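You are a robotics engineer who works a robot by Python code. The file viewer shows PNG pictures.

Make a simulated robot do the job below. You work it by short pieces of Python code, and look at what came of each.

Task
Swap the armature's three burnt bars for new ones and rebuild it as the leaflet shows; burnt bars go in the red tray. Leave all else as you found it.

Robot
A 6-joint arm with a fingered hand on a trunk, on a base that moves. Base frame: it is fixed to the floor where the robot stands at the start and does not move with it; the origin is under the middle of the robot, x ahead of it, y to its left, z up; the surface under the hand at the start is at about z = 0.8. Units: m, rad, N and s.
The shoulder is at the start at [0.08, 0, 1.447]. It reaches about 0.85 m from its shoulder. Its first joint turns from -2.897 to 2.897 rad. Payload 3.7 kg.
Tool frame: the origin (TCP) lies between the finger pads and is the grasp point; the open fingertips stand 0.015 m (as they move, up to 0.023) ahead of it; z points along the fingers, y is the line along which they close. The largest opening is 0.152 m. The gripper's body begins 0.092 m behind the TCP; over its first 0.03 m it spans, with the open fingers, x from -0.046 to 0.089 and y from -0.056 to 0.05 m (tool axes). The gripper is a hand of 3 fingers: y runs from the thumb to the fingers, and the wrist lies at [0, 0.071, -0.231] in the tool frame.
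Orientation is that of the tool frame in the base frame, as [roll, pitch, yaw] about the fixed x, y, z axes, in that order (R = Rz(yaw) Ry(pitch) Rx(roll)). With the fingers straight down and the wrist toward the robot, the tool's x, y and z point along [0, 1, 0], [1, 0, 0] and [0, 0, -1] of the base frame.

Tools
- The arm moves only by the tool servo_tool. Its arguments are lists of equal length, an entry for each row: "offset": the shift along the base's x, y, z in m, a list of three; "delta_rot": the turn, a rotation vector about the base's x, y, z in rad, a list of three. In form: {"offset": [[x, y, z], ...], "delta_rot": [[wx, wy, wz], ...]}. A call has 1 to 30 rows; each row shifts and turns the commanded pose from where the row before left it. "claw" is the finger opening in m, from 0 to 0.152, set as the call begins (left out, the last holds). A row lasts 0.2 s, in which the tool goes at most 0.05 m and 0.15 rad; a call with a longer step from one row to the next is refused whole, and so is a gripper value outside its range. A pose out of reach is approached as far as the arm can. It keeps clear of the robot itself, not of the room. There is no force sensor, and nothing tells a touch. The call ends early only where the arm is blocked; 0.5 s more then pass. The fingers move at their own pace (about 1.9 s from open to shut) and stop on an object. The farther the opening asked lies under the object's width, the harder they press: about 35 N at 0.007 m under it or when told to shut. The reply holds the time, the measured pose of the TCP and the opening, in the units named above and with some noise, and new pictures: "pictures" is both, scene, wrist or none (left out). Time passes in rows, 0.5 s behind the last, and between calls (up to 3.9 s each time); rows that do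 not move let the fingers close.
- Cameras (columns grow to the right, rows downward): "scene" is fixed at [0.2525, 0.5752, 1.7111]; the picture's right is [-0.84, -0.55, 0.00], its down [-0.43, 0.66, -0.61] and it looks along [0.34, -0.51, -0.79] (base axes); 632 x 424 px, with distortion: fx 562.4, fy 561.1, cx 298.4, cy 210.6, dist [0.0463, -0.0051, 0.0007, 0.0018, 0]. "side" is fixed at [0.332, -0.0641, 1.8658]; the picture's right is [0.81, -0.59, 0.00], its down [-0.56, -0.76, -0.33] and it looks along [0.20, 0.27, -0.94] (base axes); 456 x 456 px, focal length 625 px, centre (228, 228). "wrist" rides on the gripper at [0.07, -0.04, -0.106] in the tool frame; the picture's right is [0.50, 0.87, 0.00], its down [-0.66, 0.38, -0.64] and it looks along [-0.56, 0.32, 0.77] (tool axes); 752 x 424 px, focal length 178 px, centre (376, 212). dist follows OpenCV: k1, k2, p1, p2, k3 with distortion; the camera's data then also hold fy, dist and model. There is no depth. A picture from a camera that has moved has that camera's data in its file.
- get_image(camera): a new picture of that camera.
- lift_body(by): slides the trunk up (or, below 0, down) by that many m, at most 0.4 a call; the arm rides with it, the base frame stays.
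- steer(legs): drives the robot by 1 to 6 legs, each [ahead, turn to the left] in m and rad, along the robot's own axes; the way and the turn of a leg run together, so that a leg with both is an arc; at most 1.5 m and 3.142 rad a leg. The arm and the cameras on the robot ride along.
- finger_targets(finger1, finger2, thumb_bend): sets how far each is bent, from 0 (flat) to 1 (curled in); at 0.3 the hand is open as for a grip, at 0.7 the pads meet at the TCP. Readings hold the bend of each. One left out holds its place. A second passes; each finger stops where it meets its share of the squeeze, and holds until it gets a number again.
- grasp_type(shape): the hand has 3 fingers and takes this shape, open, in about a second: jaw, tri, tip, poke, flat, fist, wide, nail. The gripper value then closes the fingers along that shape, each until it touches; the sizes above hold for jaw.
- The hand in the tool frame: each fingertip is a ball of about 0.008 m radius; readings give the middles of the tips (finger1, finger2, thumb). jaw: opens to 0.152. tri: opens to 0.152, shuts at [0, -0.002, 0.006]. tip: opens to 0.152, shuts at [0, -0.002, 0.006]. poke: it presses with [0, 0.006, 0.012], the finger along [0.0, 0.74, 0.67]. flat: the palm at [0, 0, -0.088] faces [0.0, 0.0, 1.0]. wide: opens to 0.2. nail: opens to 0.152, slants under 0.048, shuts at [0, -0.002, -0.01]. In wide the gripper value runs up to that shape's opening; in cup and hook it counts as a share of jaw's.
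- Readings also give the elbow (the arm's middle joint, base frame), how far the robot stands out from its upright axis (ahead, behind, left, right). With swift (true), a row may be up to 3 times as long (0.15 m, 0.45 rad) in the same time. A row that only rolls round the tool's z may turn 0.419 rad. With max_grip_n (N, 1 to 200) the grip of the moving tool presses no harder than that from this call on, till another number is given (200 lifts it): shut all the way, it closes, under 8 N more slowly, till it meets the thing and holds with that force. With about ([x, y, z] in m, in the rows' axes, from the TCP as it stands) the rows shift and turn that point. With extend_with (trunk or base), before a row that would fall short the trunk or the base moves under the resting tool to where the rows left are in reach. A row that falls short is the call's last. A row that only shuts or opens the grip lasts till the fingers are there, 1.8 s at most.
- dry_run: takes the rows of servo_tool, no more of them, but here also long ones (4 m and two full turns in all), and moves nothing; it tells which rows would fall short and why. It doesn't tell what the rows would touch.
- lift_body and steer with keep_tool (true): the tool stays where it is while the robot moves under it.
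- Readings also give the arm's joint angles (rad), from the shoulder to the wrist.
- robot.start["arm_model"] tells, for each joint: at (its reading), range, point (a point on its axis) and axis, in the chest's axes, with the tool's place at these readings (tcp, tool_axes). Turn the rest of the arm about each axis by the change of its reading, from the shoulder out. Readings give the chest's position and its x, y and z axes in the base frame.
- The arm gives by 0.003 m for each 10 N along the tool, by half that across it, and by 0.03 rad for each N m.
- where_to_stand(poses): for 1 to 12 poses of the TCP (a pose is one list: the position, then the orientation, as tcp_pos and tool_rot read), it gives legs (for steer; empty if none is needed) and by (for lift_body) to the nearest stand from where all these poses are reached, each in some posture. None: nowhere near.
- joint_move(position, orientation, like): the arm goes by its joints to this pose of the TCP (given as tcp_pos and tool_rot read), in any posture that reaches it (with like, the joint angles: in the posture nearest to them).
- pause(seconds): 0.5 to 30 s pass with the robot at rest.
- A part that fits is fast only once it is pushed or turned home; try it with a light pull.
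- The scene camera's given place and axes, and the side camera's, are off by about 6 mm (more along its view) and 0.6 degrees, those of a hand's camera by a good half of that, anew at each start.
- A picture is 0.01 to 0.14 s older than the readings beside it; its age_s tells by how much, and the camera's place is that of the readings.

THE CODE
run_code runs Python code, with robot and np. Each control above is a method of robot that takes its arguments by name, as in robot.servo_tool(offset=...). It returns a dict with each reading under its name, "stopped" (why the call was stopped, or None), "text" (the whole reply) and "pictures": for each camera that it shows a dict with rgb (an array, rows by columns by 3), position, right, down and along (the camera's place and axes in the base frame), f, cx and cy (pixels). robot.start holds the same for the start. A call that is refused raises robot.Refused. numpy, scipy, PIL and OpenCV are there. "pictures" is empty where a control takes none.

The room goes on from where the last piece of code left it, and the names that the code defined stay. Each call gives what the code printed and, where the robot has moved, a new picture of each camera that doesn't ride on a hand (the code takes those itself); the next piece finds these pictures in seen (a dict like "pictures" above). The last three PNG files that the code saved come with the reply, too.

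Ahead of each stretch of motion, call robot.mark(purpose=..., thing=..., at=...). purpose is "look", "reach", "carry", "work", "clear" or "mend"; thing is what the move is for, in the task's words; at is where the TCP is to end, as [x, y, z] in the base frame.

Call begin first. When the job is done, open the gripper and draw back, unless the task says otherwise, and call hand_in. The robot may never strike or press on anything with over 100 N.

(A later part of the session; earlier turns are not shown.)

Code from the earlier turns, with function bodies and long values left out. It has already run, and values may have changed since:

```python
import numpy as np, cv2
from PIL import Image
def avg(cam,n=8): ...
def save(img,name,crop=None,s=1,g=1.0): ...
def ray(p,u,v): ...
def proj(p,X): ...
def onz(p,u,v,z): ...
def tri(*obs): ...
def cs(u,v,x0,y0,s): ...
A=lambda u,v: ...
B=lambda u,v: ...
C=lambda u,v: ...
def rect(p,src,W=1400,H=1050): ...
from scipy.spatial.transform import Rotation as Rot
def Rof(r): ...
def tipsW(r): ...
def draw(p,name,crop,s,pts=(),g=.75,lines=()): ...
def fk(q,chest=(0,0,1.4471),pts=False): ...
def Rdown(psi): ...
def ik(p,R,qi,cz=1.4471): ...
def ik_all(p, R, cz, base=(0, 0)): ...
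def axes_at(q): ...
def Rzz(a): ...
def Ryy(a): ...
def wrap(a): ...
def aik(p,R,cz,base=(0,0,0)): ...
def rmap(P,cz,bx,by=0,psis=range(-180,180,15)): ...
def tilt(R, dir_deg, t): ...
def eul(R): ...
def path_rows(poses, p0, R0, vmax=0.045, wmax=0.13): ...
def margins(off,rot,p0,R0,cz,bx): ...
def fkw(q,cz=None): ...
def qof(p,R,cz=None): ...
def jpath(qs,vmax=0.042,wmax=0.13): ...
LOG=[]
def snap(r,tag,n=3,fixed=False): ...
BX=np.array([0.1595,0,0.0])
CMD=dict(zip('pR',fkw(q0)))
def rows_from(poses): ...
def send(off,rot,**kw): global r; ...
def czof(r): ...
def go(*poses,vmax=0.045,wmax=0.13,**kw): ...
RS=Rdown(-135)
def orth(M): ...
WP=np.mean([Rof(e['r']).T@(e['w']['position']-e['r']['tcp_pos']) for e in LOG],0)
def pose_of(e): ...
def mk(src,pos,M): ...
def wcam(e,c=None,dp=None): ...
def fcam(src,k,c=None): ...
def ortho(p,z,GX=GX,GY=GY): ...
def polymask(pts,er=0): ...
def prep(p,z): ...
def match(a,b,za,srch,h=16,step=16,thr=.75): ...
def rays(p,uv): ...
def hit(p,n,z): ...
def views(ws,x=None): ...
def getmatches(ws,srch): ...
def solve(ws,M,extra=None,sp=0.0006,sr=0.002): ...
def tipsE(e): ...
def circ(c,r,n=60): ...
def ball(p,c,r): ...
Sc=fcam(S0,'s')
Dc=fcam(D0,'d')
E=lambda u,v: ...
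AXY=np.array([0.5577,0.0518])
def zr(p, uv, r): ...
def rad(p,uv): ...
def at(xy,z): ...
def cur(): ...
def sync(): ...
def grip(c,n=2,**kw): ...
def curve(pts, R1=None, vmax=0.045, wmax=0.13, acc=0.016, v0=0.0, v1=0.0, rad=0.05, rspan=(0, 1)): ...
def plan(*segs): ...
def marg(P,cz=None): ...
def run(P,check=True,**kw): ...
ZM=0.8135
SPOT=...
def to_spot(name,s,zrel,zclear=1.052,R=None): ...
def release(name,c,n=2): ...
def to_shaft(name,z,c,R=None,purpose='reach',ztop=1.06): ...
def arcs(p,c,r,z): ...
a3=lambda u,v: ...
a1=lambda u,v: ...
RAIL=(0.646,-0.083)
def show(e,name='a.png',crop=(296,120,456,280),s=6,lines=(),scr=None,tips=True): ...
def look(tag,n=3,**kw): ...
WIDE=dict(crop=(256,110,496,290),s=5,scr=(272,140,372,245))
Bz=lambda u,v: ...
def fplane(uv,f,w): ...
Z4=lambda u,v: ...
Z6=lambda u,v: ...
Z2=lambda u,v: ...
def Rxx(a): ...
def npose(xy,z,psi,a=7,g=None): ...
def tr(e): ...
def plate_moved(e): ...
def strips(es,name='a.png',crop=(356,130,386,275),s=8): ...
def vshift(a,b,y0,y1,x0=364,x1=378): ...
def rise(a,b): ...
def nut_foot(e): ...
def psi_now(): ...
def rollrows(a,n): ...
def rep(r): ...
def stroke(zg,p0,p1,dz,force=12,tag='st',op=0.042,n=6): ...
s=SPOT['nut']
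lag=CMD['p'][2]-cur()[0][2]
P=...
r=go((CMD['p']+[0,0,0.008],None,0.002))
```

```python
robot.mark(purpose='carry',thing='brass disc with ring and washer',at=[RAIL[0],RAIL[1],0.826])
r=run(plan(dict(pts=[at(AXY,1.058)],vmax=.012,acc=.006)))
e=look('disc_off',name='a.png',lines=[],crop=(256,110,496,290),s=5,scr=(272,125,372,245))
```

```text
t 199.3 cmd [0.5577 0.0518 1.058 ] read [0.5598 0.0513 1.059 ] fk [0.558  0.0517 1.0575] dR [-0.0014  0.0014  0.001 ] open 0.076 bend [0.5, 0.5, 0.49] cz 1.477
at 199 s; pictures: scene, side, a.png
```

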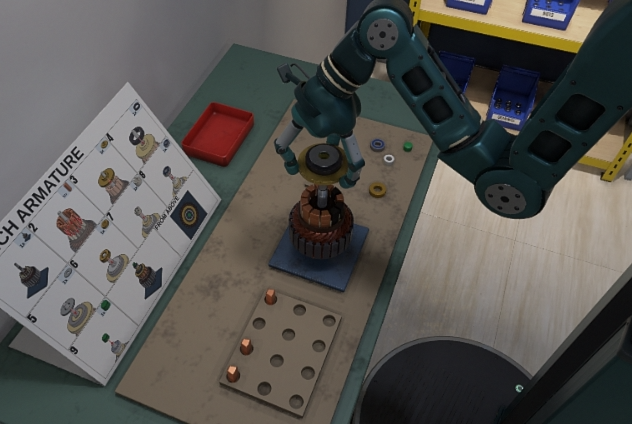

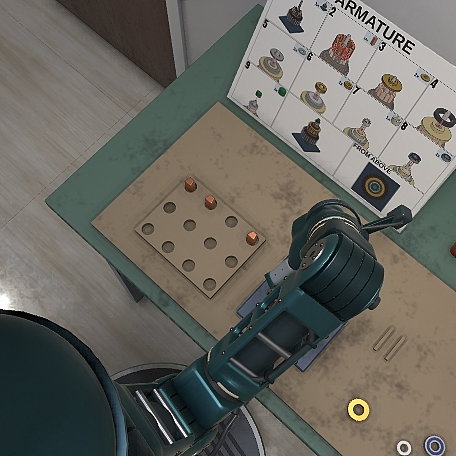

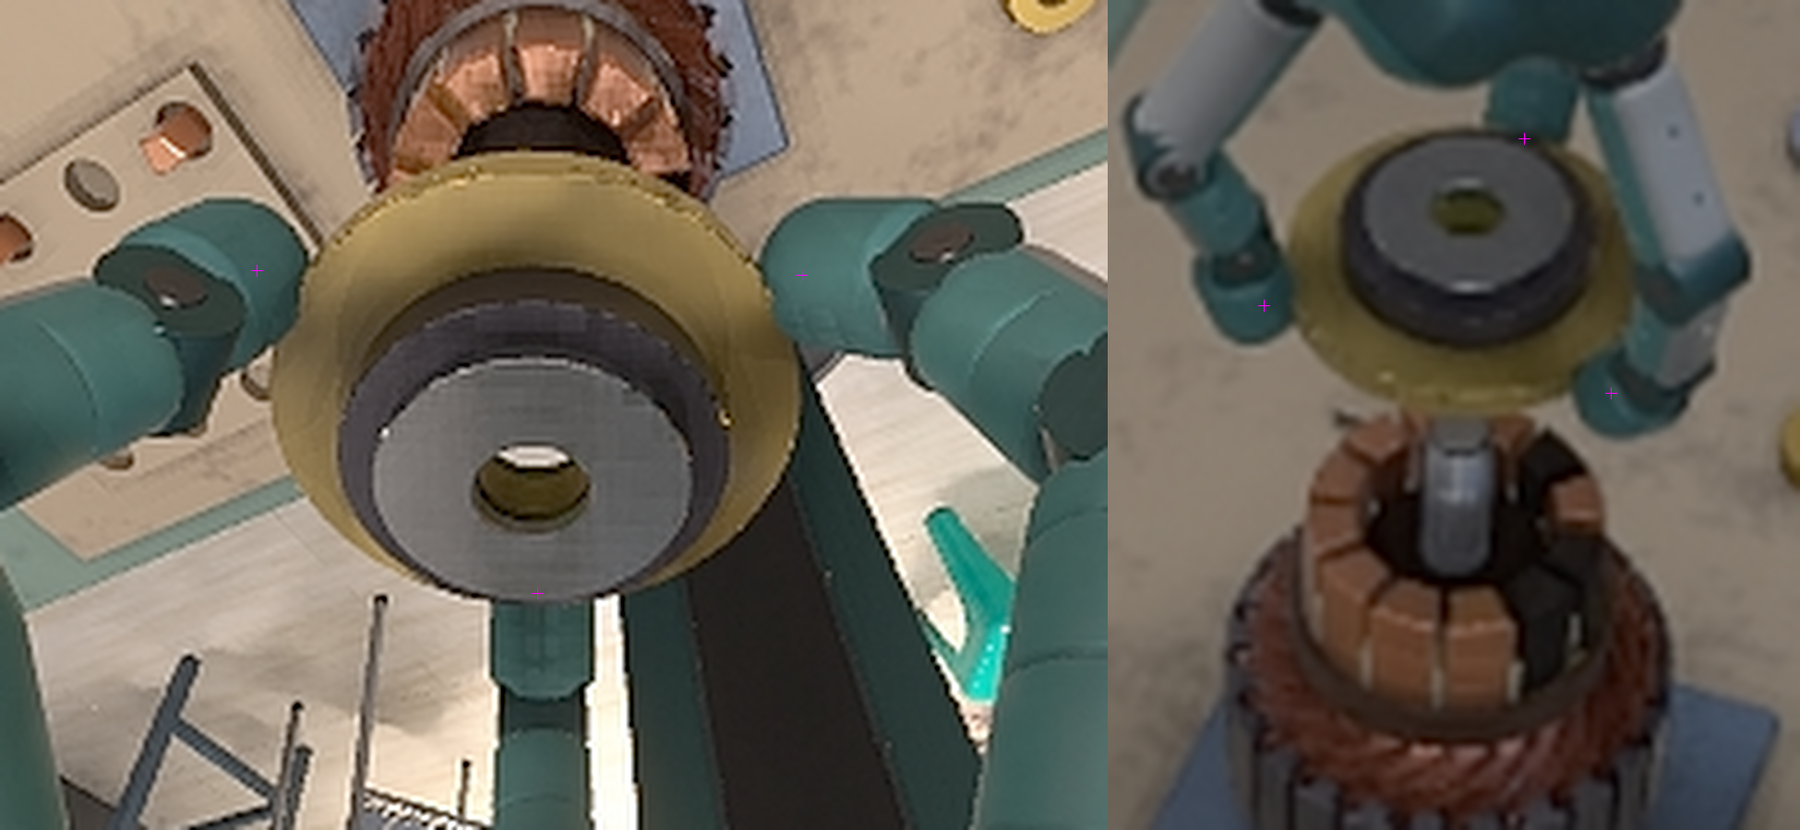

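```python
P=plan(dict(pts=[(0.63,-0.06,1.055),at(RAIL,0.92),at(RAIL,0.838)],acc=.009,vmax=.04,v1=.006),dict(pts=[at(RAIL,0.8268)],vmax=.004,v0=.006))
r=run(P);print(r['fingertips'])
e=look('disc_low',name='a.png',lines=[circ(at(RAIL,.8275),.042)],crop=(256,110,496,290),s=5)
ims=[draw(fcam(e['s'],'s'),None,(290,160,356,240),12,g=.6),draw(fcam(e['d'],'d'),None,(270,250,350,330),12,g=.7)];Image.fromarray(np.hstack(ims)).save('b.png')
```

```text
t 203.0 cmd [ 0.646  -0.083   0.8268] read [ 0.6468 -0.084   0.8289] fk [ 0.6455 -0.0842  0.8275] dR [-0.0014 -0.0002  0.0014] open 0.0759 bend [0.5, 0.5, 0.5] cz 1.477
[[0.0396, 0.0227, 0.006], [-0.0411, 0.0232, 0.0059], [0.0001, -0.0473, 0.0059]]
at 203 s; pictures: scene, side, a.png, b.png
```

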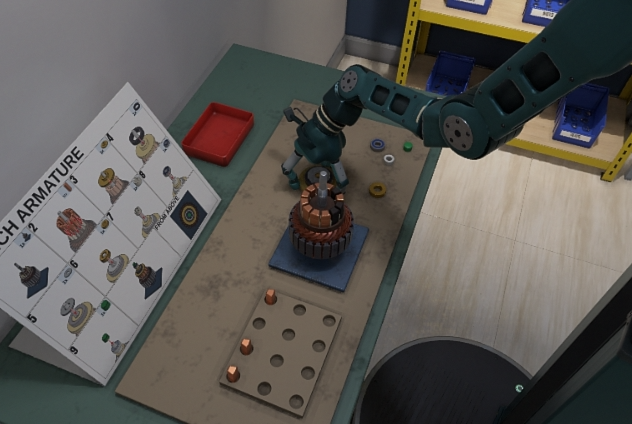

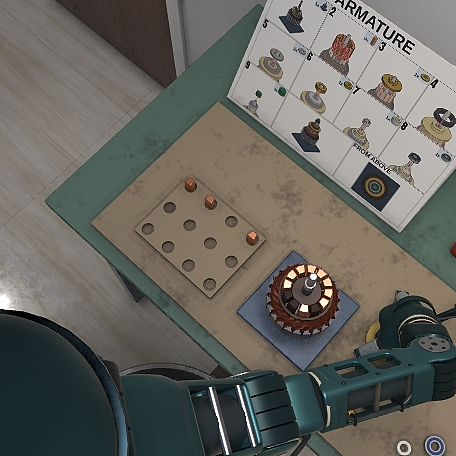

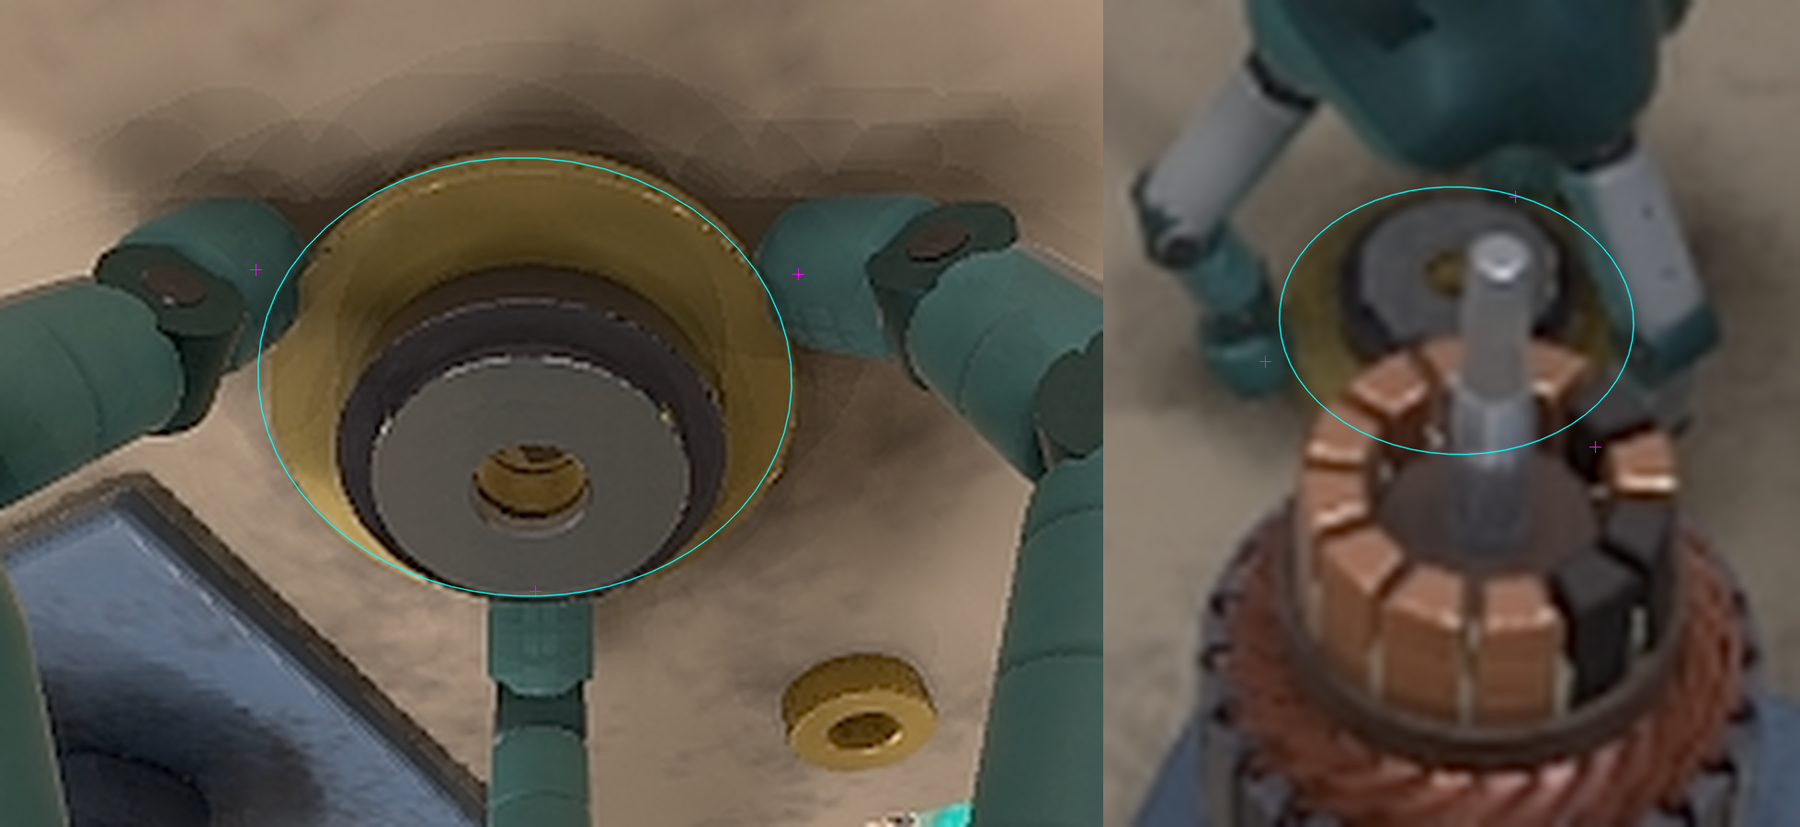

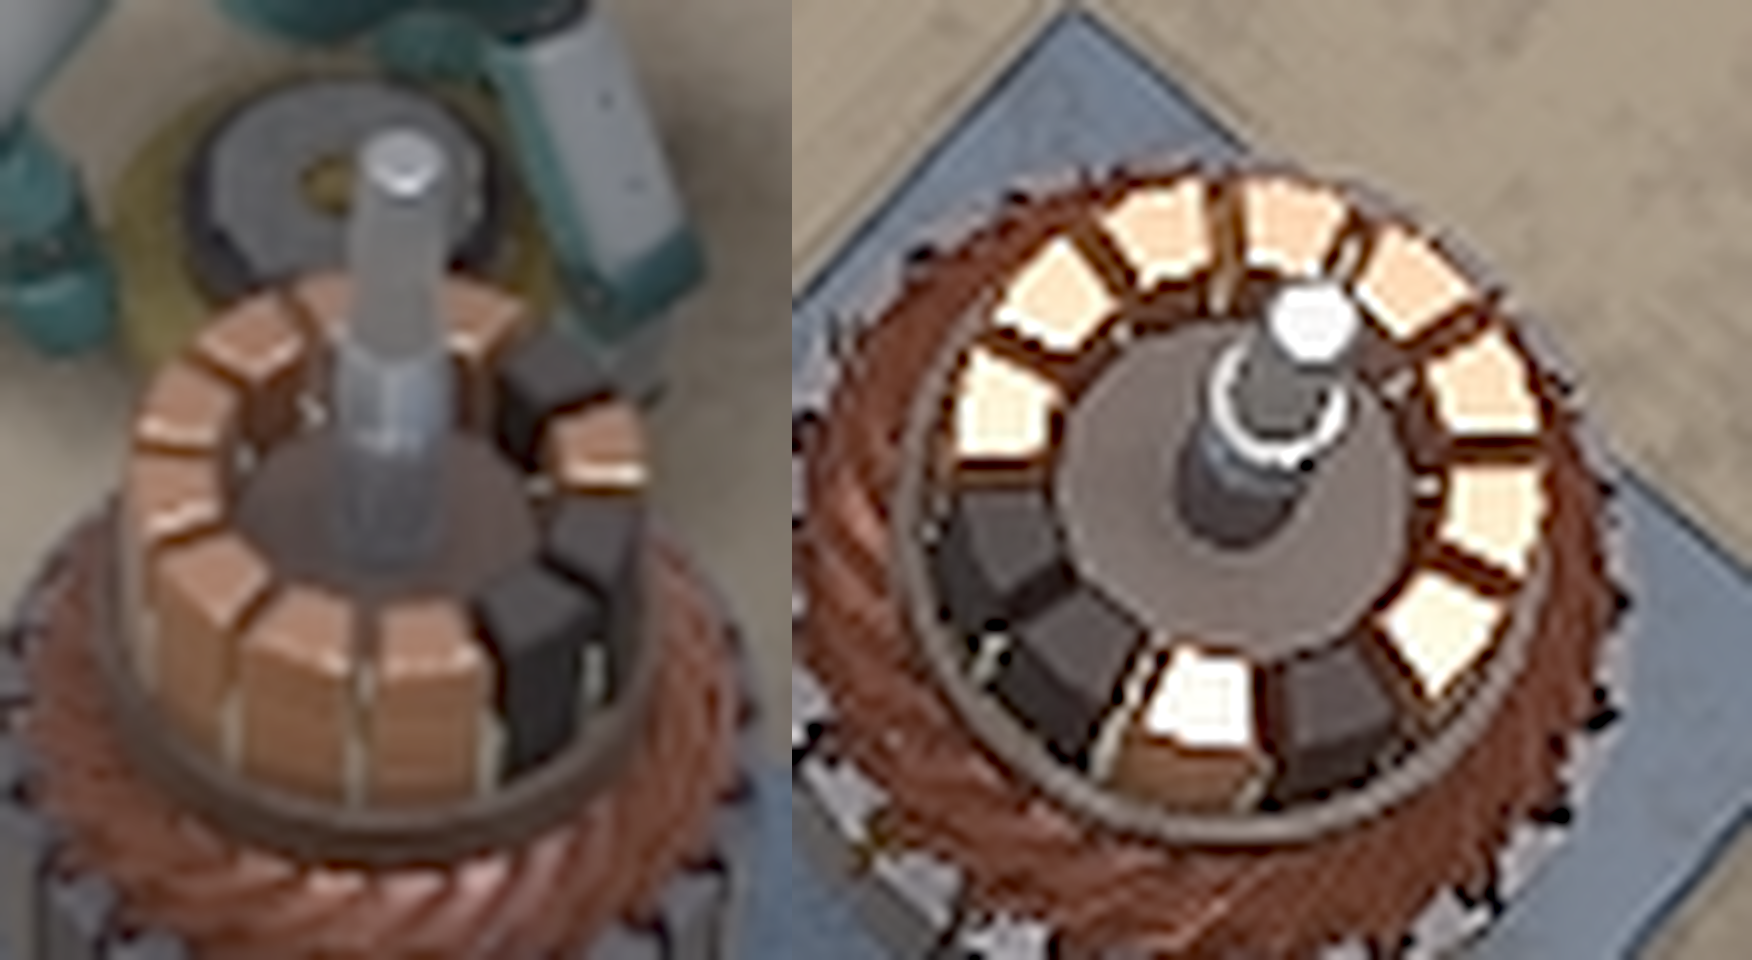

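```python
S2=avg('scene',16);D2=avg('side',16);Sc2=fcam(S2,'s');Dc2=fcam(D2,'d')
def topview(c,cen,z,half=.05,px=.000125,g=.7,marks=()):
    # picture: right = -y, up = +x
    n=int(2*half/px);gx=cen[0]+half-px*np.arange(n);gy=cen[1]+half-px*np.arange(n)
    im=ortho(c,z,gx,gy);im=np.ascontiguousarray((255*(np.clip(im,0,255)/255)**g).astype(np.uint8))
    for L in marks:
        L=np.asarray(L);pts=np.c_[(cen[1]+half-L[:,1])/px,(cen[0]+half-L[:,0])/px];cv2.polylines(im,[np.round(pts*16).astype(np.int32)],False,(0,255,255),1,cv2.LINE_AA,4)
    return im
def U(a): a=np.radians(a);return np.array([np.cos(a),np.sin(a)])
mk_=[circ(at(AXY,0),r_) for r_ in(.023,.037)]
Image.fromarray(np.hstack([topview(c,AXY,0.963,marks=mk_) for c in(Sc2,Dc2)])).save('a.png')
NB=[tri((Sc,*a),(Dc,*b))[0] for a,b in [(C(488,140),(252.5,236)),(C(288,537),(210.5,199)),(C(180,757),(190,181))]];print(NB)
Image.fromarray(np.vstack([np.hstack([topview(c,p,np.mean(NB,0)[2],half=.02,px=.0001,g=1) for p in NB]) for c in(Sc2,Dc2,wcam(LOG[3]))])).save('b.png')
```

```text
[array([0.5678, 0.1955, 0.8478]), array([0.5486, 0.2937, 0.849 ]), array([0.5385, 0.3429, 0.8499])]
at 203 s; pictures: a.png, b.png
```

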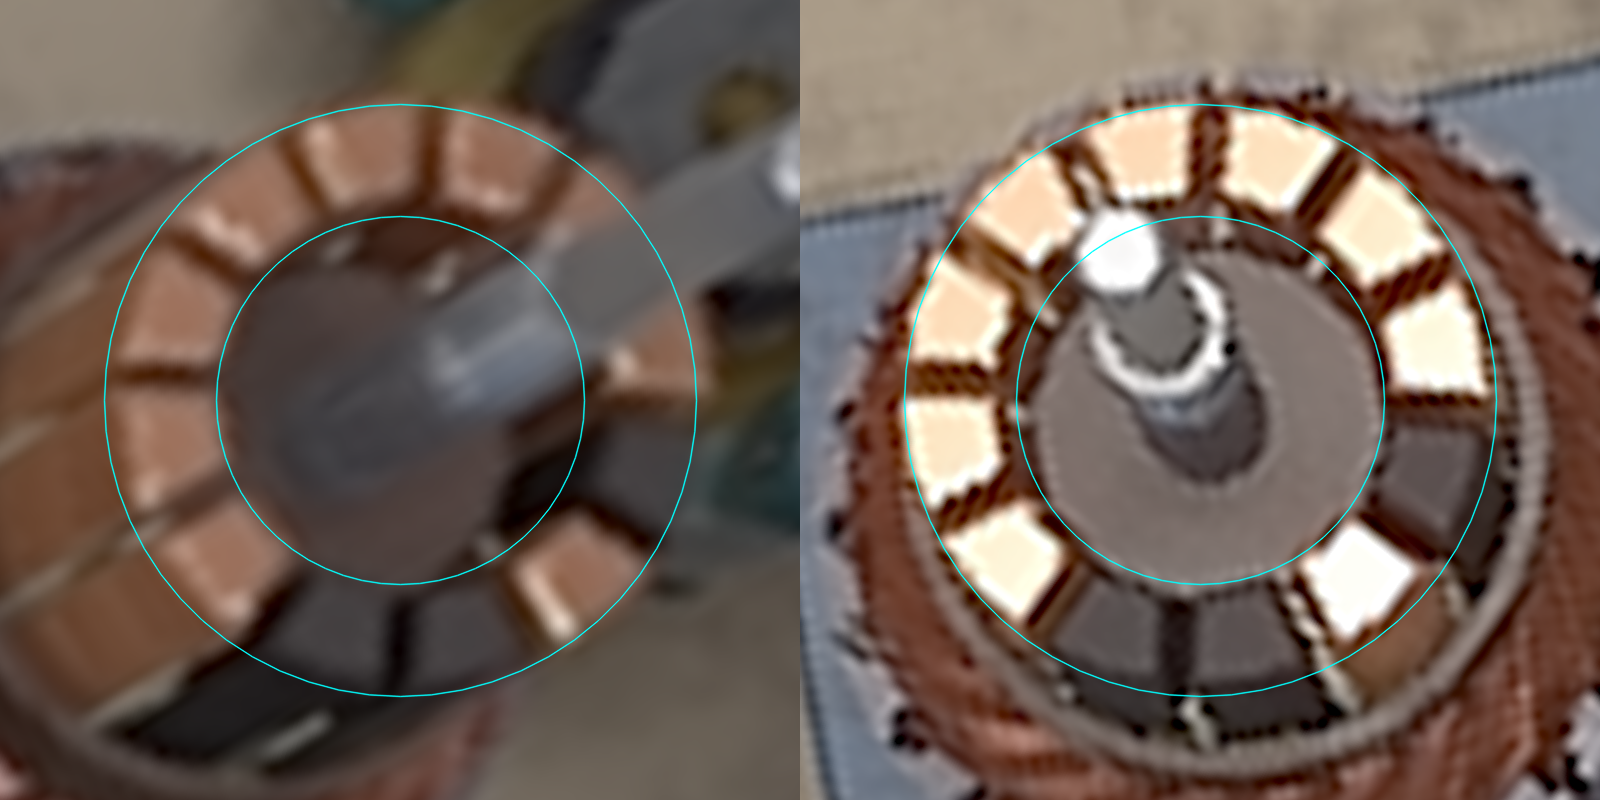

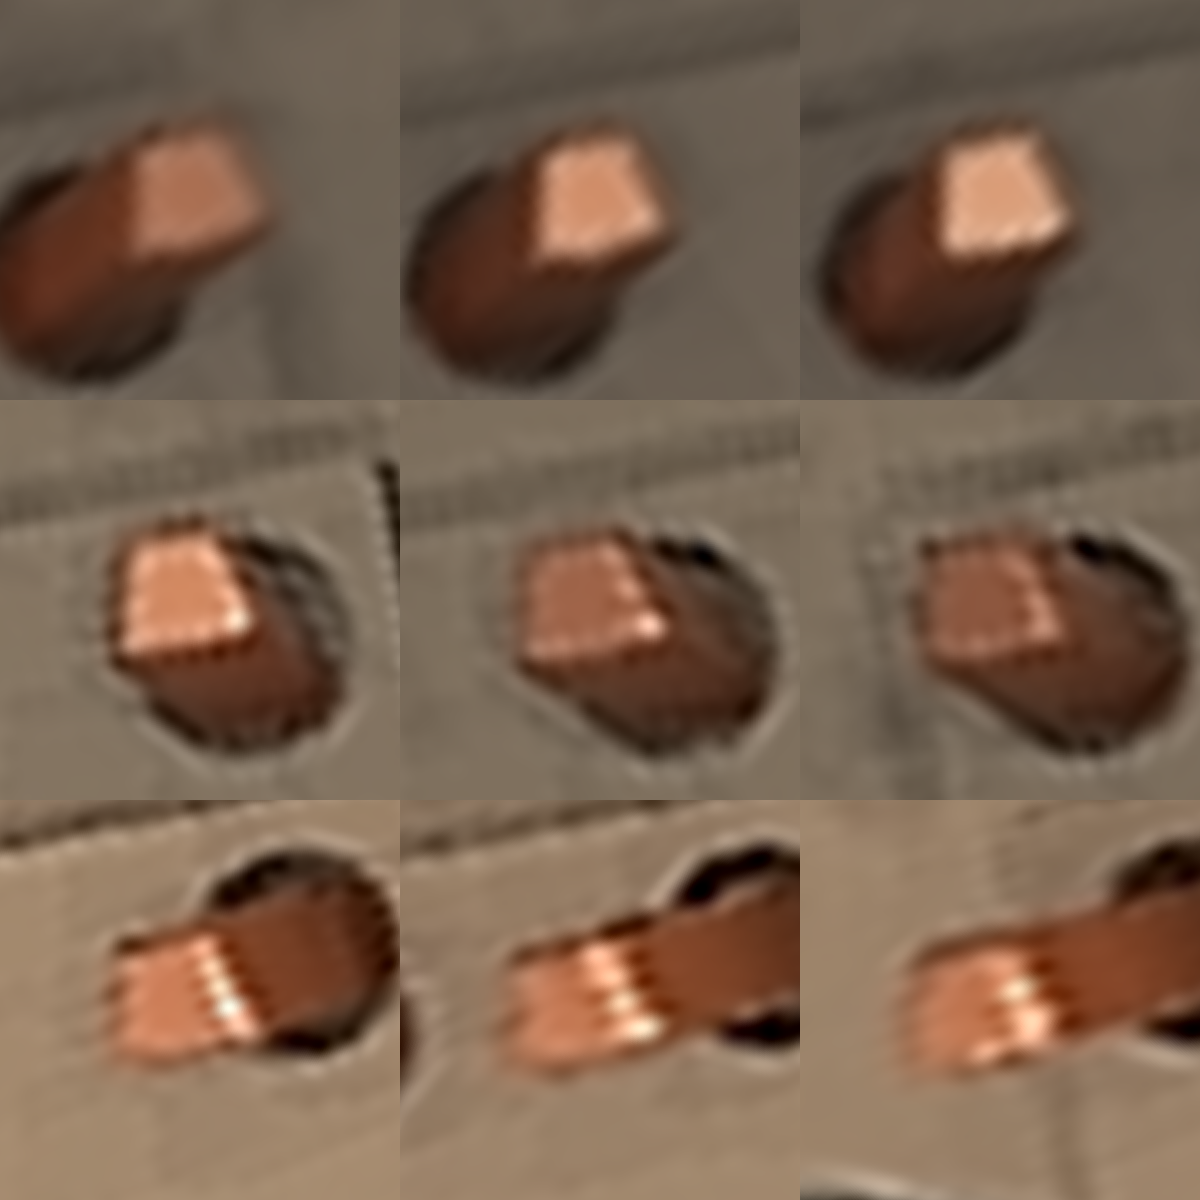

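```python
ZB=0.9655
FD=dict(t=np.array([0,-1,0.]),f1=np.array([.866,.5,0]),f2=np.array([-.866,.5,0]));EZ=np.array([0,0,1.])
def links(f,r_):
    xs=[.008,.014,.0335,.0835]
    dip=(np.interp(r_,xs,[.021,.026,.0418,.0798]),np.interp(r_,xs,[-.016,-.0172,-.0178,-.0213]))
    pip=(np.interp(r_,xs,[.049,.052,.0597,.0682]),np.interp(r_,xs,[-.040,-.043,-.0485,-.0535]))
    J=[(r_,.006),dip,pip,(.036,-.10)];RD=[.008,.0098,.012,.013];P=[];Q=[]
    for i in range(3):
        for t in np.linspace(0,1,8,endpoint=False):
            P.append(FD[f]*((1-t)*J[i][0]+t*J[i+1][0])+EZ*((1-t)*J[i][1]+t*J[i+1][1]));Q.append((1-t)*RD[i]+t*RD[i+1])
    return np.array(P),np.array(Q)
def sd_cyl(P,r_,zt): 
    a=np.hypot(*(P[:,:2]-AXY).T)-r_;b=P[:,2]-zt;return np.hypot(np.maximum(a,0),np.maximum(b,0))+np.minimum(np.maximum(a,b),0)
def sd_shaft(P): return np.minimum(sd_cyl(P,.0078,.9955),sd_cyl(P,.006,1.031))
def sd_bar(P,phi):
    d=P[:,:2]-AXY;x=d@U(phi);y=np.abs(d@U(phi+90));V=np.array([[.024,0],[.024,.005],[.0357,.0081],[.0366,0]])
    q=np.c_[x,y];dm=np.full(len(P),9.);ins=np.ones(len(P),bool)
    for a,b in zip(V[:-1],V[1:]):
        t=np.clip((q-a)@(b-a)/((b-a)@(b-a)),0,1);dm=np.minimum(dm,np.linalg.norm(q-a-np.outer(t,b-a),axis=1));ins&=((b-a)[0]*(q-a)[:,1]-(b-a)[1]*(q-a)[:,0])<=0
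    a=np.where(ins,-dm,dm);b=P[:,2]-ZB;return np.hypot(np.maximum(a,0),np.maximum(b,0))+np.minimum(np.maximum(a,b),0)
def pinch(phi,A_,B_,gam,rA=.009,L=.0285,rin=.016,depth=.004,beta=0):
    C_=[f for f in FD if f not in(A_,B_)][0];rB=(-rA+np.sqrt(4*L*L-3*rA*rA))/2
    a=FD[A_]*rA+EZ*.006;b=FD[B_]*rB+EZ*.006;c=(b-a)/np.linalg.norm(b-a);n=np.cross(EZ,c)
    er=np.r_[U(phi),0];zt=-EZ;nt=np.cross(zt,er);R=np.stack([er,nt,zt],1)@np.stack([c,n,EZ],1).T
    if n@FD[C_]>0: nt=-nt
    R=Rot.from_rotvec(np.cross(EZ,nt)*np.radians(gam)).as_matrix()@R
    R=Rot.from_rotvec(np.cross(EZ,er)*np.radians(beta)).as_matrix()@R
    return at(AXY+U(phi)*rin,ZB-depth)-R@a,R,{A_:rA,B_:rB,C_:.06}
def clear(p,R,rs,phi,gone=()):
    o={}
    for f,r_ in rs.items():
        P,Q=links(f,r_);P=P@R.T+p
        o[f]=(round(float((sd_shaft(P)-Q).min()*1e3),1),round(float(min((sd_bar(P,phi+30*k)-Q).min() for k in range(1,12) if (phi+30*k)%360 not in gone)*1e3),1),round(float((sd_bar(P,phi)-Q).min()*1e3),1))
    return o
for rA in(.008,.012,.0165):
  for gam in(0,15,25,35,45):
    for beta in (0,8):
        p,R,rs=pinch(192,'t','f1',gam,rA,beta=beta);print(rA,gam,beta,clear(p,R,rs,192))
```

```text
0.008 0 0 {'t': (-6.0, 2.4, -0.0), 'f1': (28.7, 6.4, -0.1), 'f2': (35.9, 19.2, 53.4)}
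0.008 0 8 {'t': (-3.8, 2.0, -0.0), 'f1': (28.4, 6.2, -0.4), 'f2': (39.5, 19.3, 53.3)}
0.008 15 0 {'t': (-3.1, 1.8, -0.0), 'f1': (28.7, 6.3, -0.1), 'f2': (22.3, 20.0, 52.6)}
0.008 15 8 {'t': (-1.9, 1.3, -0.0), 'f1': (28.4, 6.2, -0.4), 'f2': (26.6, 20.9, 52.2)}
0.008 25 0 {'t': (-2.2, 1.3, -0.0), 'f1': (28.7, 5.9, -0.1), 'f2': (15.3, 23.2, 52.3)}
0.008 25 8 {'t': (-1.4, 0.6, -0.0), 'f1': (28.4, 6.1, -0.4), 'f2': (19.9, 24.4, 51.7)}
0.008 35 0 {'t': (-1.8, -1.1, -0.0), 'f1': (28.7, 5.4, -0.1), 'f2': (9.9, 28.1, 52.1)}
0.008 35 8 {'t': (-1.2, -0.9, -0.0), 'f1': (28.4, 5.7, -0.4), 'f2': (14.4, 29.4, 51.3)}
0.008 45 0 {'t': (-1.4, -4.8, -0.0), 'f1': (28.7, 5.1, -0.1), 'f2': (2.5, 33.8, 52.1)}
0.008 45 8 {'t': (-1.1, -4.1, -0.0), 'f1': (28.4, 5.3, -0.4), 'f2': (7.6, 35.1, 51.2)}
0.012 0 0 {'t': (-7.6, 2.6, -0.0), 'f1': (28.7, 6.4, -0.1), 'f2': (40.6, 24.2, 53.7)}
0.012 0 8 {'t': (-5.6, 2.3, -0.0), 'f1': (28.4, 6.2, -0.4), 'f2': (45.4, 24.2, 53.5)}
0.012 15 0 {'t': (-3.9, 2.2, -0.0), 'f1': (28.7, 6.2, -0.1), 'f2': (27.8, 24.8, 53.0)}
0.012 15 8 {'t': (-2.5, 1.6, -0.0), 'f1': (28.4, 6.2, -0.4), 'f2': (33.5, 25.3, 52.2)}
0.012 25 0 {'t': (-2.8, 1.7, -0.0), 'f1': (28.7, 5.7, -0.1), 'f2': (21.0, 27.7, 52.7)}
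0.012 25 8 {'t': (-1.8, 1.1, -0.0), 'f1': (28.4, 6.0, -0.4), 'f2': (27.3, 28.3, 51.6)}
0.012 35 0 {'t': (-2.1, 0.4, -0.0), 'f1': (28.7, 5.3, -0.1), 'f2': (16.1, 32.0, 52.7)}
0.012 35 8 {'t': (-1.4, 0.4, -0.0), 'f1': (28.4, 5.6, -0.4), 'f2': (22.8, 32.7, 51.3)}
0.012 45 0 {'t': (-1.7, -3.0, -0.0), 'f1': (28.7, 5.0, -0.1), 'f2': (10.3, 37.3, 52.8)}
0.012 45 8 {'t': (-1.3, -2.4, -0.0), 'f1': (28.4, 5.2, -0.4), 'f2': (17.6, 37.7, 51.3)}
0.0165 0 0 {'t': (-9.9, 2.6, -0.0), 'f1': (28.7, 6.4, -0.1), 'f2': (46.1, 30.3, 52.4)}
0.0165 0 8 {'t': (-8.0, 2.5, -0.0), 'f1': (28.4, 6.3, -0.4), 'f2': (52.0, 30.3, 52.3)}
0.0165 15 0 {'t': (-5.0, 2.3, -0.0), 'f1': (28.7, 6.0, -0.1), 'f2': (34.5, 30.7, 51.6)}
0.0165 15 8 {'t': (-3.3, 1.9, -0.0), 'f1': (28.4, 6.1, -0.4), 'f2': (41.6, 30.9, 50.9)}
0.0165 25 0 {'t': (-3.4, 2.0, -0.0), 'f1': (28.7, 5.5, -0.1), 'f2': (28.9, 32.9, 51.4)}
0.0165 25 8 {'t': (-2.2, 1.4, -0.0), 'f1': (28.4, 5.8, -0.4), 'f2': (36.6, 32.9, 50.2)}
0.0165 35 0 {'t': (-2.5, 1.5, -0.0), 'f1': (28.7, 5.1, -0.1), 'f2': (24.7, 36.3, 51.5)}
0.0165 35 8 {'t': (-1.7, 0.9, -0.0), 'f1': (28.4, 5.4, -0.4), 'f2': (32.9, 36.3, 49.9)}
0.0165 45 0 {'t': (-2.0, -1.2, -0.0), 'f1': (28.7, 4.9, -0.1), 'f2': (21.2, 40.8, 52.0)}
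0.0165 45 8 {'t': (-1.4, -0.9, -0.0), 'f1': (28.4, 5.0, -0.4), 'f2': (29.9, 40.4, 49.9)}
at 203 s; pictures: none, as the robot has not moved
```

```python
import itertools
def m1(p,R,cz):
    o=aik(p,R,cz,BX);return (round(float(o[0][0]),2),round(float(o[0][1][6]),1)) if o else None
for phi in(161.4,191.4,251.4):
    print('phi',phi)
    for A_,B_ in itertools.permutations(FD,2):
        p,R,rs=pinch(phi,A_,B_,25,.010,beta=8);cam=p+R@WP
        print(' ',A_,B_,'psi',round(np.degrees(np.arctan2(R[1,1],R[0,1]))),'z',R[:,2].round(2),'cam',(cam-at(AXY,ZB)).round(3),[(cz,m1(p,R,cz),m1(p+[0,0,.08],R,cz)) for cz in(1.477,1.35,1.25)])
```

```text
phi 161.4
  t f1 psi 123 z [ 0.25  0.36 -0.9 ] cam [-0.084 -0.09   0.063] [(1.477, (0.41, -1.8), (0.16, -1.9)), (1.35, (0.04, -2.0), (-0.28, -2.2)), (1.25, (-0.38, -2.3), (-0.69, -2.8))]
  t f2 psi -160 z [-0.02 -0.44 -0.9 ] cam [0.041 0.006 0.119] [(1.477, (-0.09, 3.1), (0.04, 3.0)), (1.35, (0.12, 2.9), (-0.19, 2.7)), (1.25, (-0.26, 2.6), (-0.52, 2.4))]
  f1 t psi -35 z [-0.02 -0.44 -0.9 ] cam [-0.011  0.123  0.063] [(1.477, (-0.35, 1.3), (-0.62, 1.4)), (1.35, (-0.77, 1.6), (-0.94, 2.4)), (1.25, (-0.95, 2.7), (-0.84, -2.7))]
  f1 f2 psi -118 z [ 0.25  0.36 -0.9 ] cam [ 0.029 -0.03   0.119] [(1.477, (0.54, 1.7), (0.33, 2.0)), (1.35, (0.2, 2.2), (0.01, 2.6)), (1.25, (-0.02, 2.7), (-0.11, 3.1))]
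  f2 t psi -2 z [ 0.25  0.36 -0.9 ] cam [-0.092  0.04   0.113] [(1.477, (-0.36, -0.0), (-0.63, 0.2)), (1.35, (-0.77, 0.5), (-0.86, 1.5)), (1.25, (-0.84, 1.7), (-0.66, 2.3))]
  f2 f1 psi 81 z [-0.02 -0.44 -0.9 ] cam [-0.098  0.025  0.112] [(1.477, (-0.27, -1.3), (-0.37, -1.7)), (1.35, (-0.39, -1.9), (-0.36, -2.3)), (1.25, (-0.34, -2.4), (-0.24, -2.7))]
phi 191.4
  t f1 psi 153 z [ 0.04  0.44 -0.9 ] cam [-0.028 -0.12   0.063] [(1.477, (0.43, -2.6), (0.21, -2.5)), (1.35, (0.1, -2.5), (-0.21, -2.5)), (1.25, (-0.31, -2.4), (-0.69, -2.3))]
  t f2 psi -130 z [ 0.21 -0.39 -0.9 ] cam [0.032 0.025 0.119] [(1.477, (0.44, 2.5), (0.2, 2.4)), (1.35, (0.08, 2.4), (-0.22, 2.4)), (1.25, (-0.32, 2.4), (-0.71, 2.4))]
  f1 t psi -5 z [ 0.21 -0.39 -0.9 ] cam [-0.071  0.101  0.063] [(1.477, (-0.43, 0.6), (-0.72, 0.5)), (1.35, (-0.89, 0.5), (-1.06, -1.6)), (1.25, (-1.01, -2.0), (-0.77, -2.3))]
  f1 f2 psi -88 z [ 0.04  0.44 -0.9 ] cam [ 0.04  -0.012  0.119] [(1.477, (0.04, 1.5), (-0.06, 1.8)), (1.35, (-0.09, 2.0), (-0.11, 2.4)), (1.25, (-0.1, 2.5), (-0.06, 2.8))]
  f2 t psi 28 z [ 0.04  0.44 -0.9 ] cam [-0.099 -0.011  0.113] [(1.477, (-0.43, -0.7), (-0.72, -0.7)), (1.35, (-0.89, -0.7), (-1.09, 2.0)), (1.25, (-1.03, 2.3), (-0.79, 2.4))]
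  f2 f1 psi 111 z [ 0.21 -0.39 -0.9 ] cam [-0.097 -0.027  0.112] [(1.477, (0.1, -1.6), (0.0, -1.9)), (1.35, (-0.04, -2.1), (-0.07, -2.4)), (1.25, (-0.07, -2.5), (-0.03, -2.9))]
phi 251.4
  t f1 psi -147 z [-0.36  0.25 -0.9 ] cam [ 0.09  -0.084  0.063] [(1.477, (0.32, 2.7), (0.1, 2.9)), (1.35, (-0.04, 3.0), (-0.24, -3.1)), (1.25, (-0.29, -3.0), (-0.43, -2.7))]
  t f2 psi -70 z [ 0.44 -0.02 -0.9 ] cam [-0.006  0.041  0.119] [(1.477, (0.2, 1.1), (-0.05, 1.3)), (1.35, (-0.2, 1.5), (-0.41, 1.9)), (1.25, (-0.45, 2.1), (-0.49, 2.6))]
  f1 t psi 55 z [ 0.44 -0.02 -0.9 ] cam [-0.123 -0.011  0.063] [(1.477, (-0.06, -0.7), (-0.32, -0.9)), (1.35, (-0.46, -1.1), (-0.61, -1.7)), (1.25, (-0.63, -1.9), (-0.57, -2.5))]
  f1 f2 psi -28 z [-0.36  0.25 -0.9 ] cam [0.03  0.029 0.119] [(1.477, (-0.53, 0.7), (-0.72, 1.2)), (1.35, (-0.76, 1.6), (-0.71, 2.2)), (1.25, (-0.67, 2.4), (-0.53, 2.7))]
  f2 t psi 88 z [-0.36  0.25 -0.9 ] cam [-0.04  -0.092  0.113] [(1.477, (-0.14, -1.8), (-0.38, -2.0)), (1.35, (-0.5, -2.2), (-0.67, -2.5)), (1.25, (-0.69, -2.7), (-0.73, 3.1))]
  f2 f1 psi 171 z [ 0.44 -0.02 -0.9 ] cam [-0.025 -0.098  0.112] [(1.477, (0.46, -2.4), (0.18, -2.7)), (1.35, (0.03, -2.8), (-0.19, -2.9)), (1.25, (-0.24, -3.0), (-0.36, 3.1))]
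at 203 s; pictures: none, as the robot has not moved
```

```python
i1=draw(Sc2,None,(175,95,262,170),10);c1=wcam(LOG[1]);i2=draw(c1,None,(465,105,632,225),6.25)
Image.fromarray(np.hstack([i1,i2])[:,:1900]).resize((1800,710)).save('a.png')
Image.fromarray(np.vstack([np.hstack([topview(c,(0.895,-0.085),z,half=.11,px=.0004) for c in(Sc2,c1,wcam(LOG[0]))]) for z in(0.835,0.812)])).save('b.png')
for rA in(.008,.012,.0165,.02):
  for gam in(20,25,30,35):
    p,R,rs=pinch(161.4,'t','f2',gam,rA,beta=8);print(rA,gam,round(np.degrees(np.arctan2(R[1,1],R[0,1]))),m1(p,R,1.477),m1(p+[0,0,.06],R,1.477),clear(p,R,rs,161.4)['t'])
```

```text
0.008 20 -156 (0.01, 3.0) (0.07, 2.9) (-1.6, 1.0, 0.0)
0.008 25 -157 (-0.02, 3.0) (0.07, 2.9) (-1.4, 0.6, 0.0)
0.008 30 -158 (-0.04, 3.0) (0.06, 2.9) (-1.3, 0.3, 0.0)
0.008 35 -160 (-0.05, 3.1) (0.06, 2.9) (-1.2, -0.9, 0.0)
0.012 20 -162 (-0.13, -3.1) (-0.06, 3.1) (-2.1, 1.4, 0.0)
0.012 25 -164 (-0.11, -3.1) (-0.06, 3.1) (-1.8, 1.1, 0.0)
0.012 30 -165 (-0.1, -3.1) (-0.06, 3.1) (-1.6, 0.8, 0.0)
0.012 35 -167 (-0.09, -3.1) (-0.06, 3.1) (-1.4, 0.4, 0.0)
0.0165 20 -171 (0.06, -2.9) (-0.06, -3.1) (-2.7, 1.6, 0.0)
0.0165 25 -172 (0.07, -2.9) (-0.06, -3.1) (-2.2, 1.4, 0.0)
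0.0165 30 -173 (0.07, -2.9) (-0.07, -3.1) (-1.9, 1.2, 0.0)
0.0165 35 -174 (0.07, -2.9) (-0.08, -3.1) (-1.7, 0.9, 0.0)
0.02 20 -177 (0.22, -2.8) (0.08, -2.9) (-3.2, 1.8, 0.0)
0.02 25 -178 (0.22, -2.8) (0.07, -2.9) (-2.6, 1.6, 0.0)
0.02 30 -179 (0.21, -2.8) (0.06, -2.9) (-2.2, 1.4, 0.0)
0.02 35 180 (0.21, -2.8) (0.05, -3.0) (-1.9, 1.2, 0.0)
at 203 s; pictures: a.png, b.png
```

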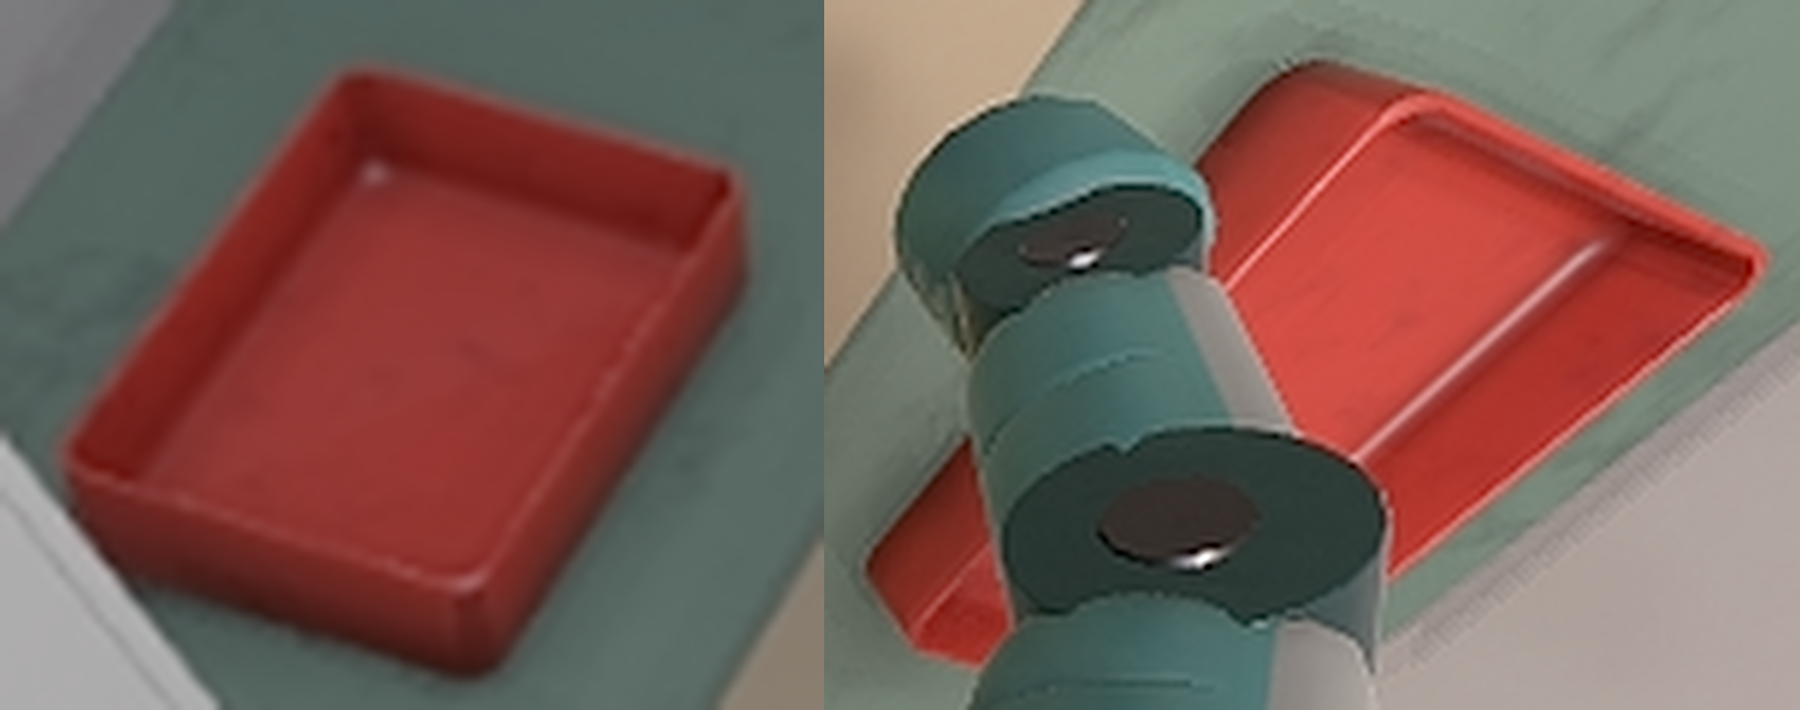

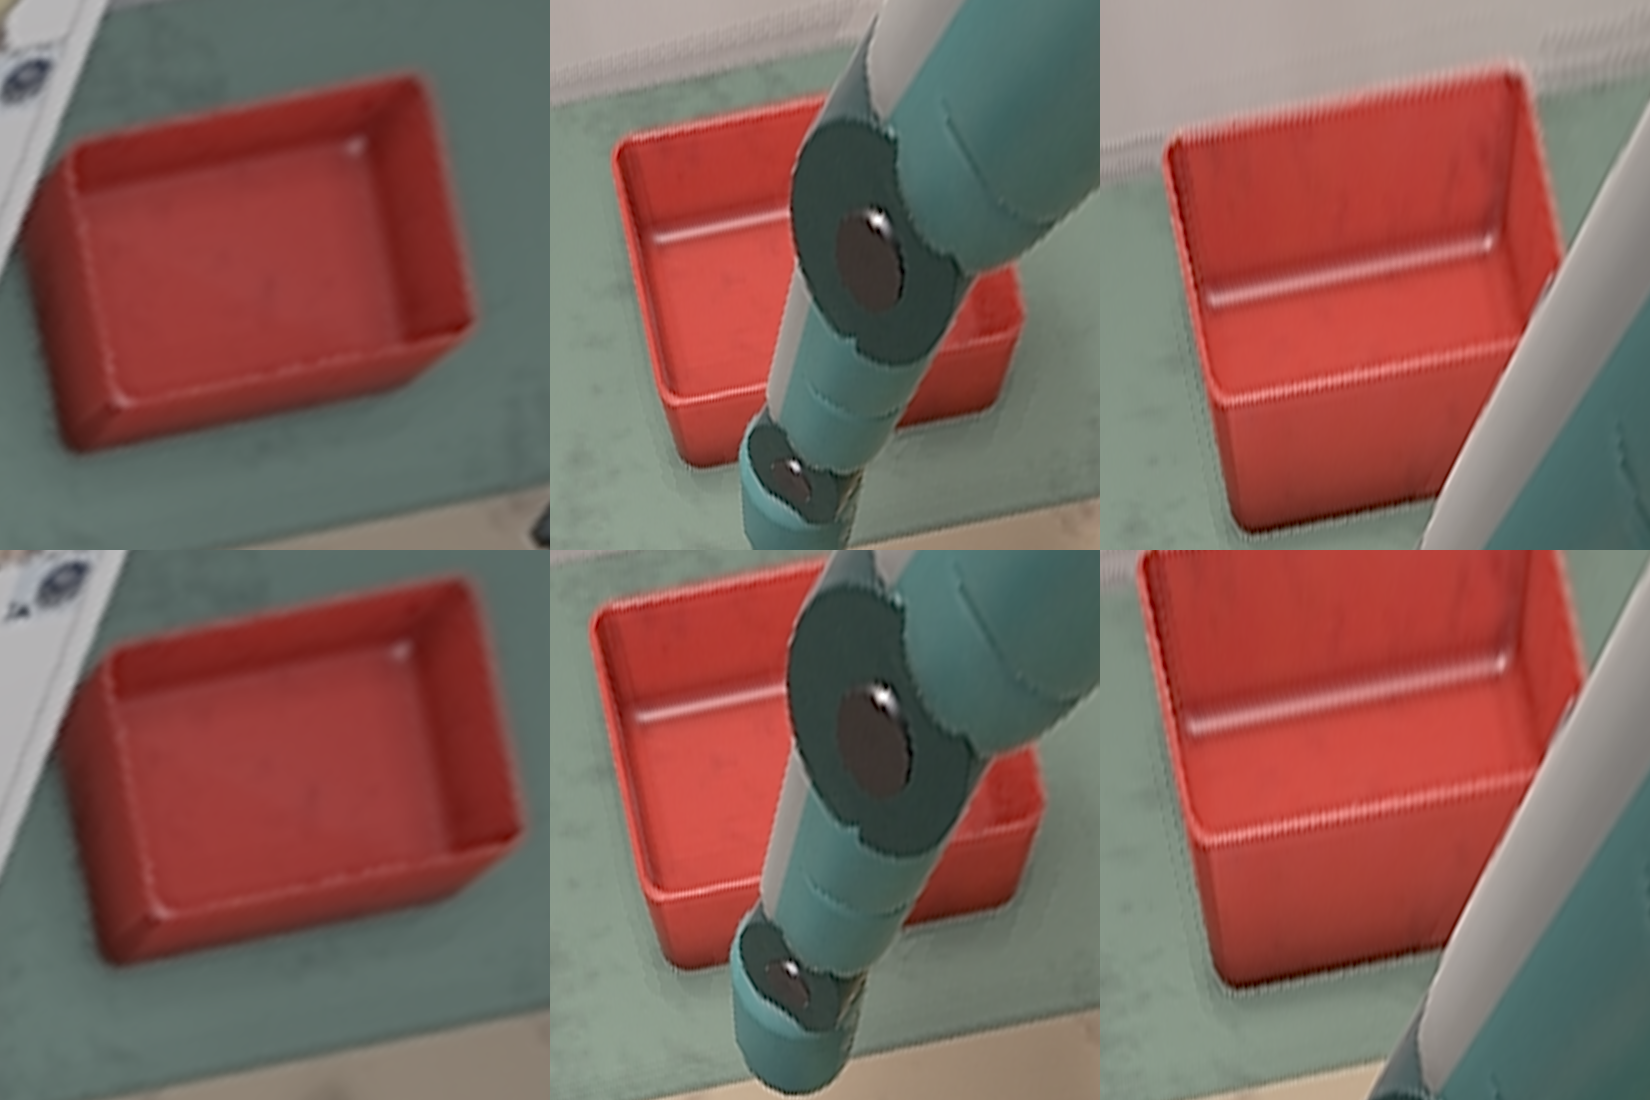

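```python
TRAY=np.array([0.91,-0.084])
def bend(r_): return float(0.3+(0.084-r_)/0.19)
def ft(**rs):
    global r
    nm=dict(t='thumb_bend',f1='finger1',f2='finger2');r=robot.finger_targets(**{nm[k]:bend(v) for k,v in rs.items()});rep(r);print(r['fingertips'],r['stopped']);return r
r=release('brass disc with ring and washer',0.102,1)
e=look('disc_rel',name='a.png',lines=[circ(at(RAIL,.8275),.042)],crop=(256,110,496,290),s=5)
PH=191.4;p,R,rs=pinch(PH,'t','f2',27,.010,beta=8)
robot.mark(purpose='reach',thing='first burnt bar',at=[float(v) for v in p])
r=run(plan(dict(pts=[at(RAIL,0.93),(0.62,-0.06,1.03)])))
r=ft(t=.010,f2=.031,f1=.06)
e=look('ft1',name='b.png')
```

```text
t 204.3 cmd [ 0.646  -0.083   0.8268] read [ 0.6467 -0.084   0.8289] fk [ 0.6458 -0.0844  0.8272] dR [-0.0015  0.0004  0.0001] open 0.1 bend [0.43, 0.43, 0.45] cz 1.477
t 206.5 cmd [ 0.62 -0.06  1.03] read [ 0.6213 -0.0613  1.0318] fk [ 0.6202 -0.0612  1.0304] dR [-0.0019  0.0008  0.0004] open 0.1003 bend [0.43, 0.43, 0.45] cz 1.477
t 207.7 cmd [ 0.62 -0.06  1.03] read [ 0.6214 -0.0615  1.0316] fk [ 0.6201 -0.0612  1.0299] dR [-0.0022  0.0018  0.002 ] open 0.066 bend [0.42, 0.57, 0.62] cz 1.477
[[0.0531, 0.0307, 0.0058], [-0.0292, 0.0166, 0.0059], [-0.0008, -0.0307, 0.01]] None
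at 208 s; pictures: scene, side, a.png, b.png
```

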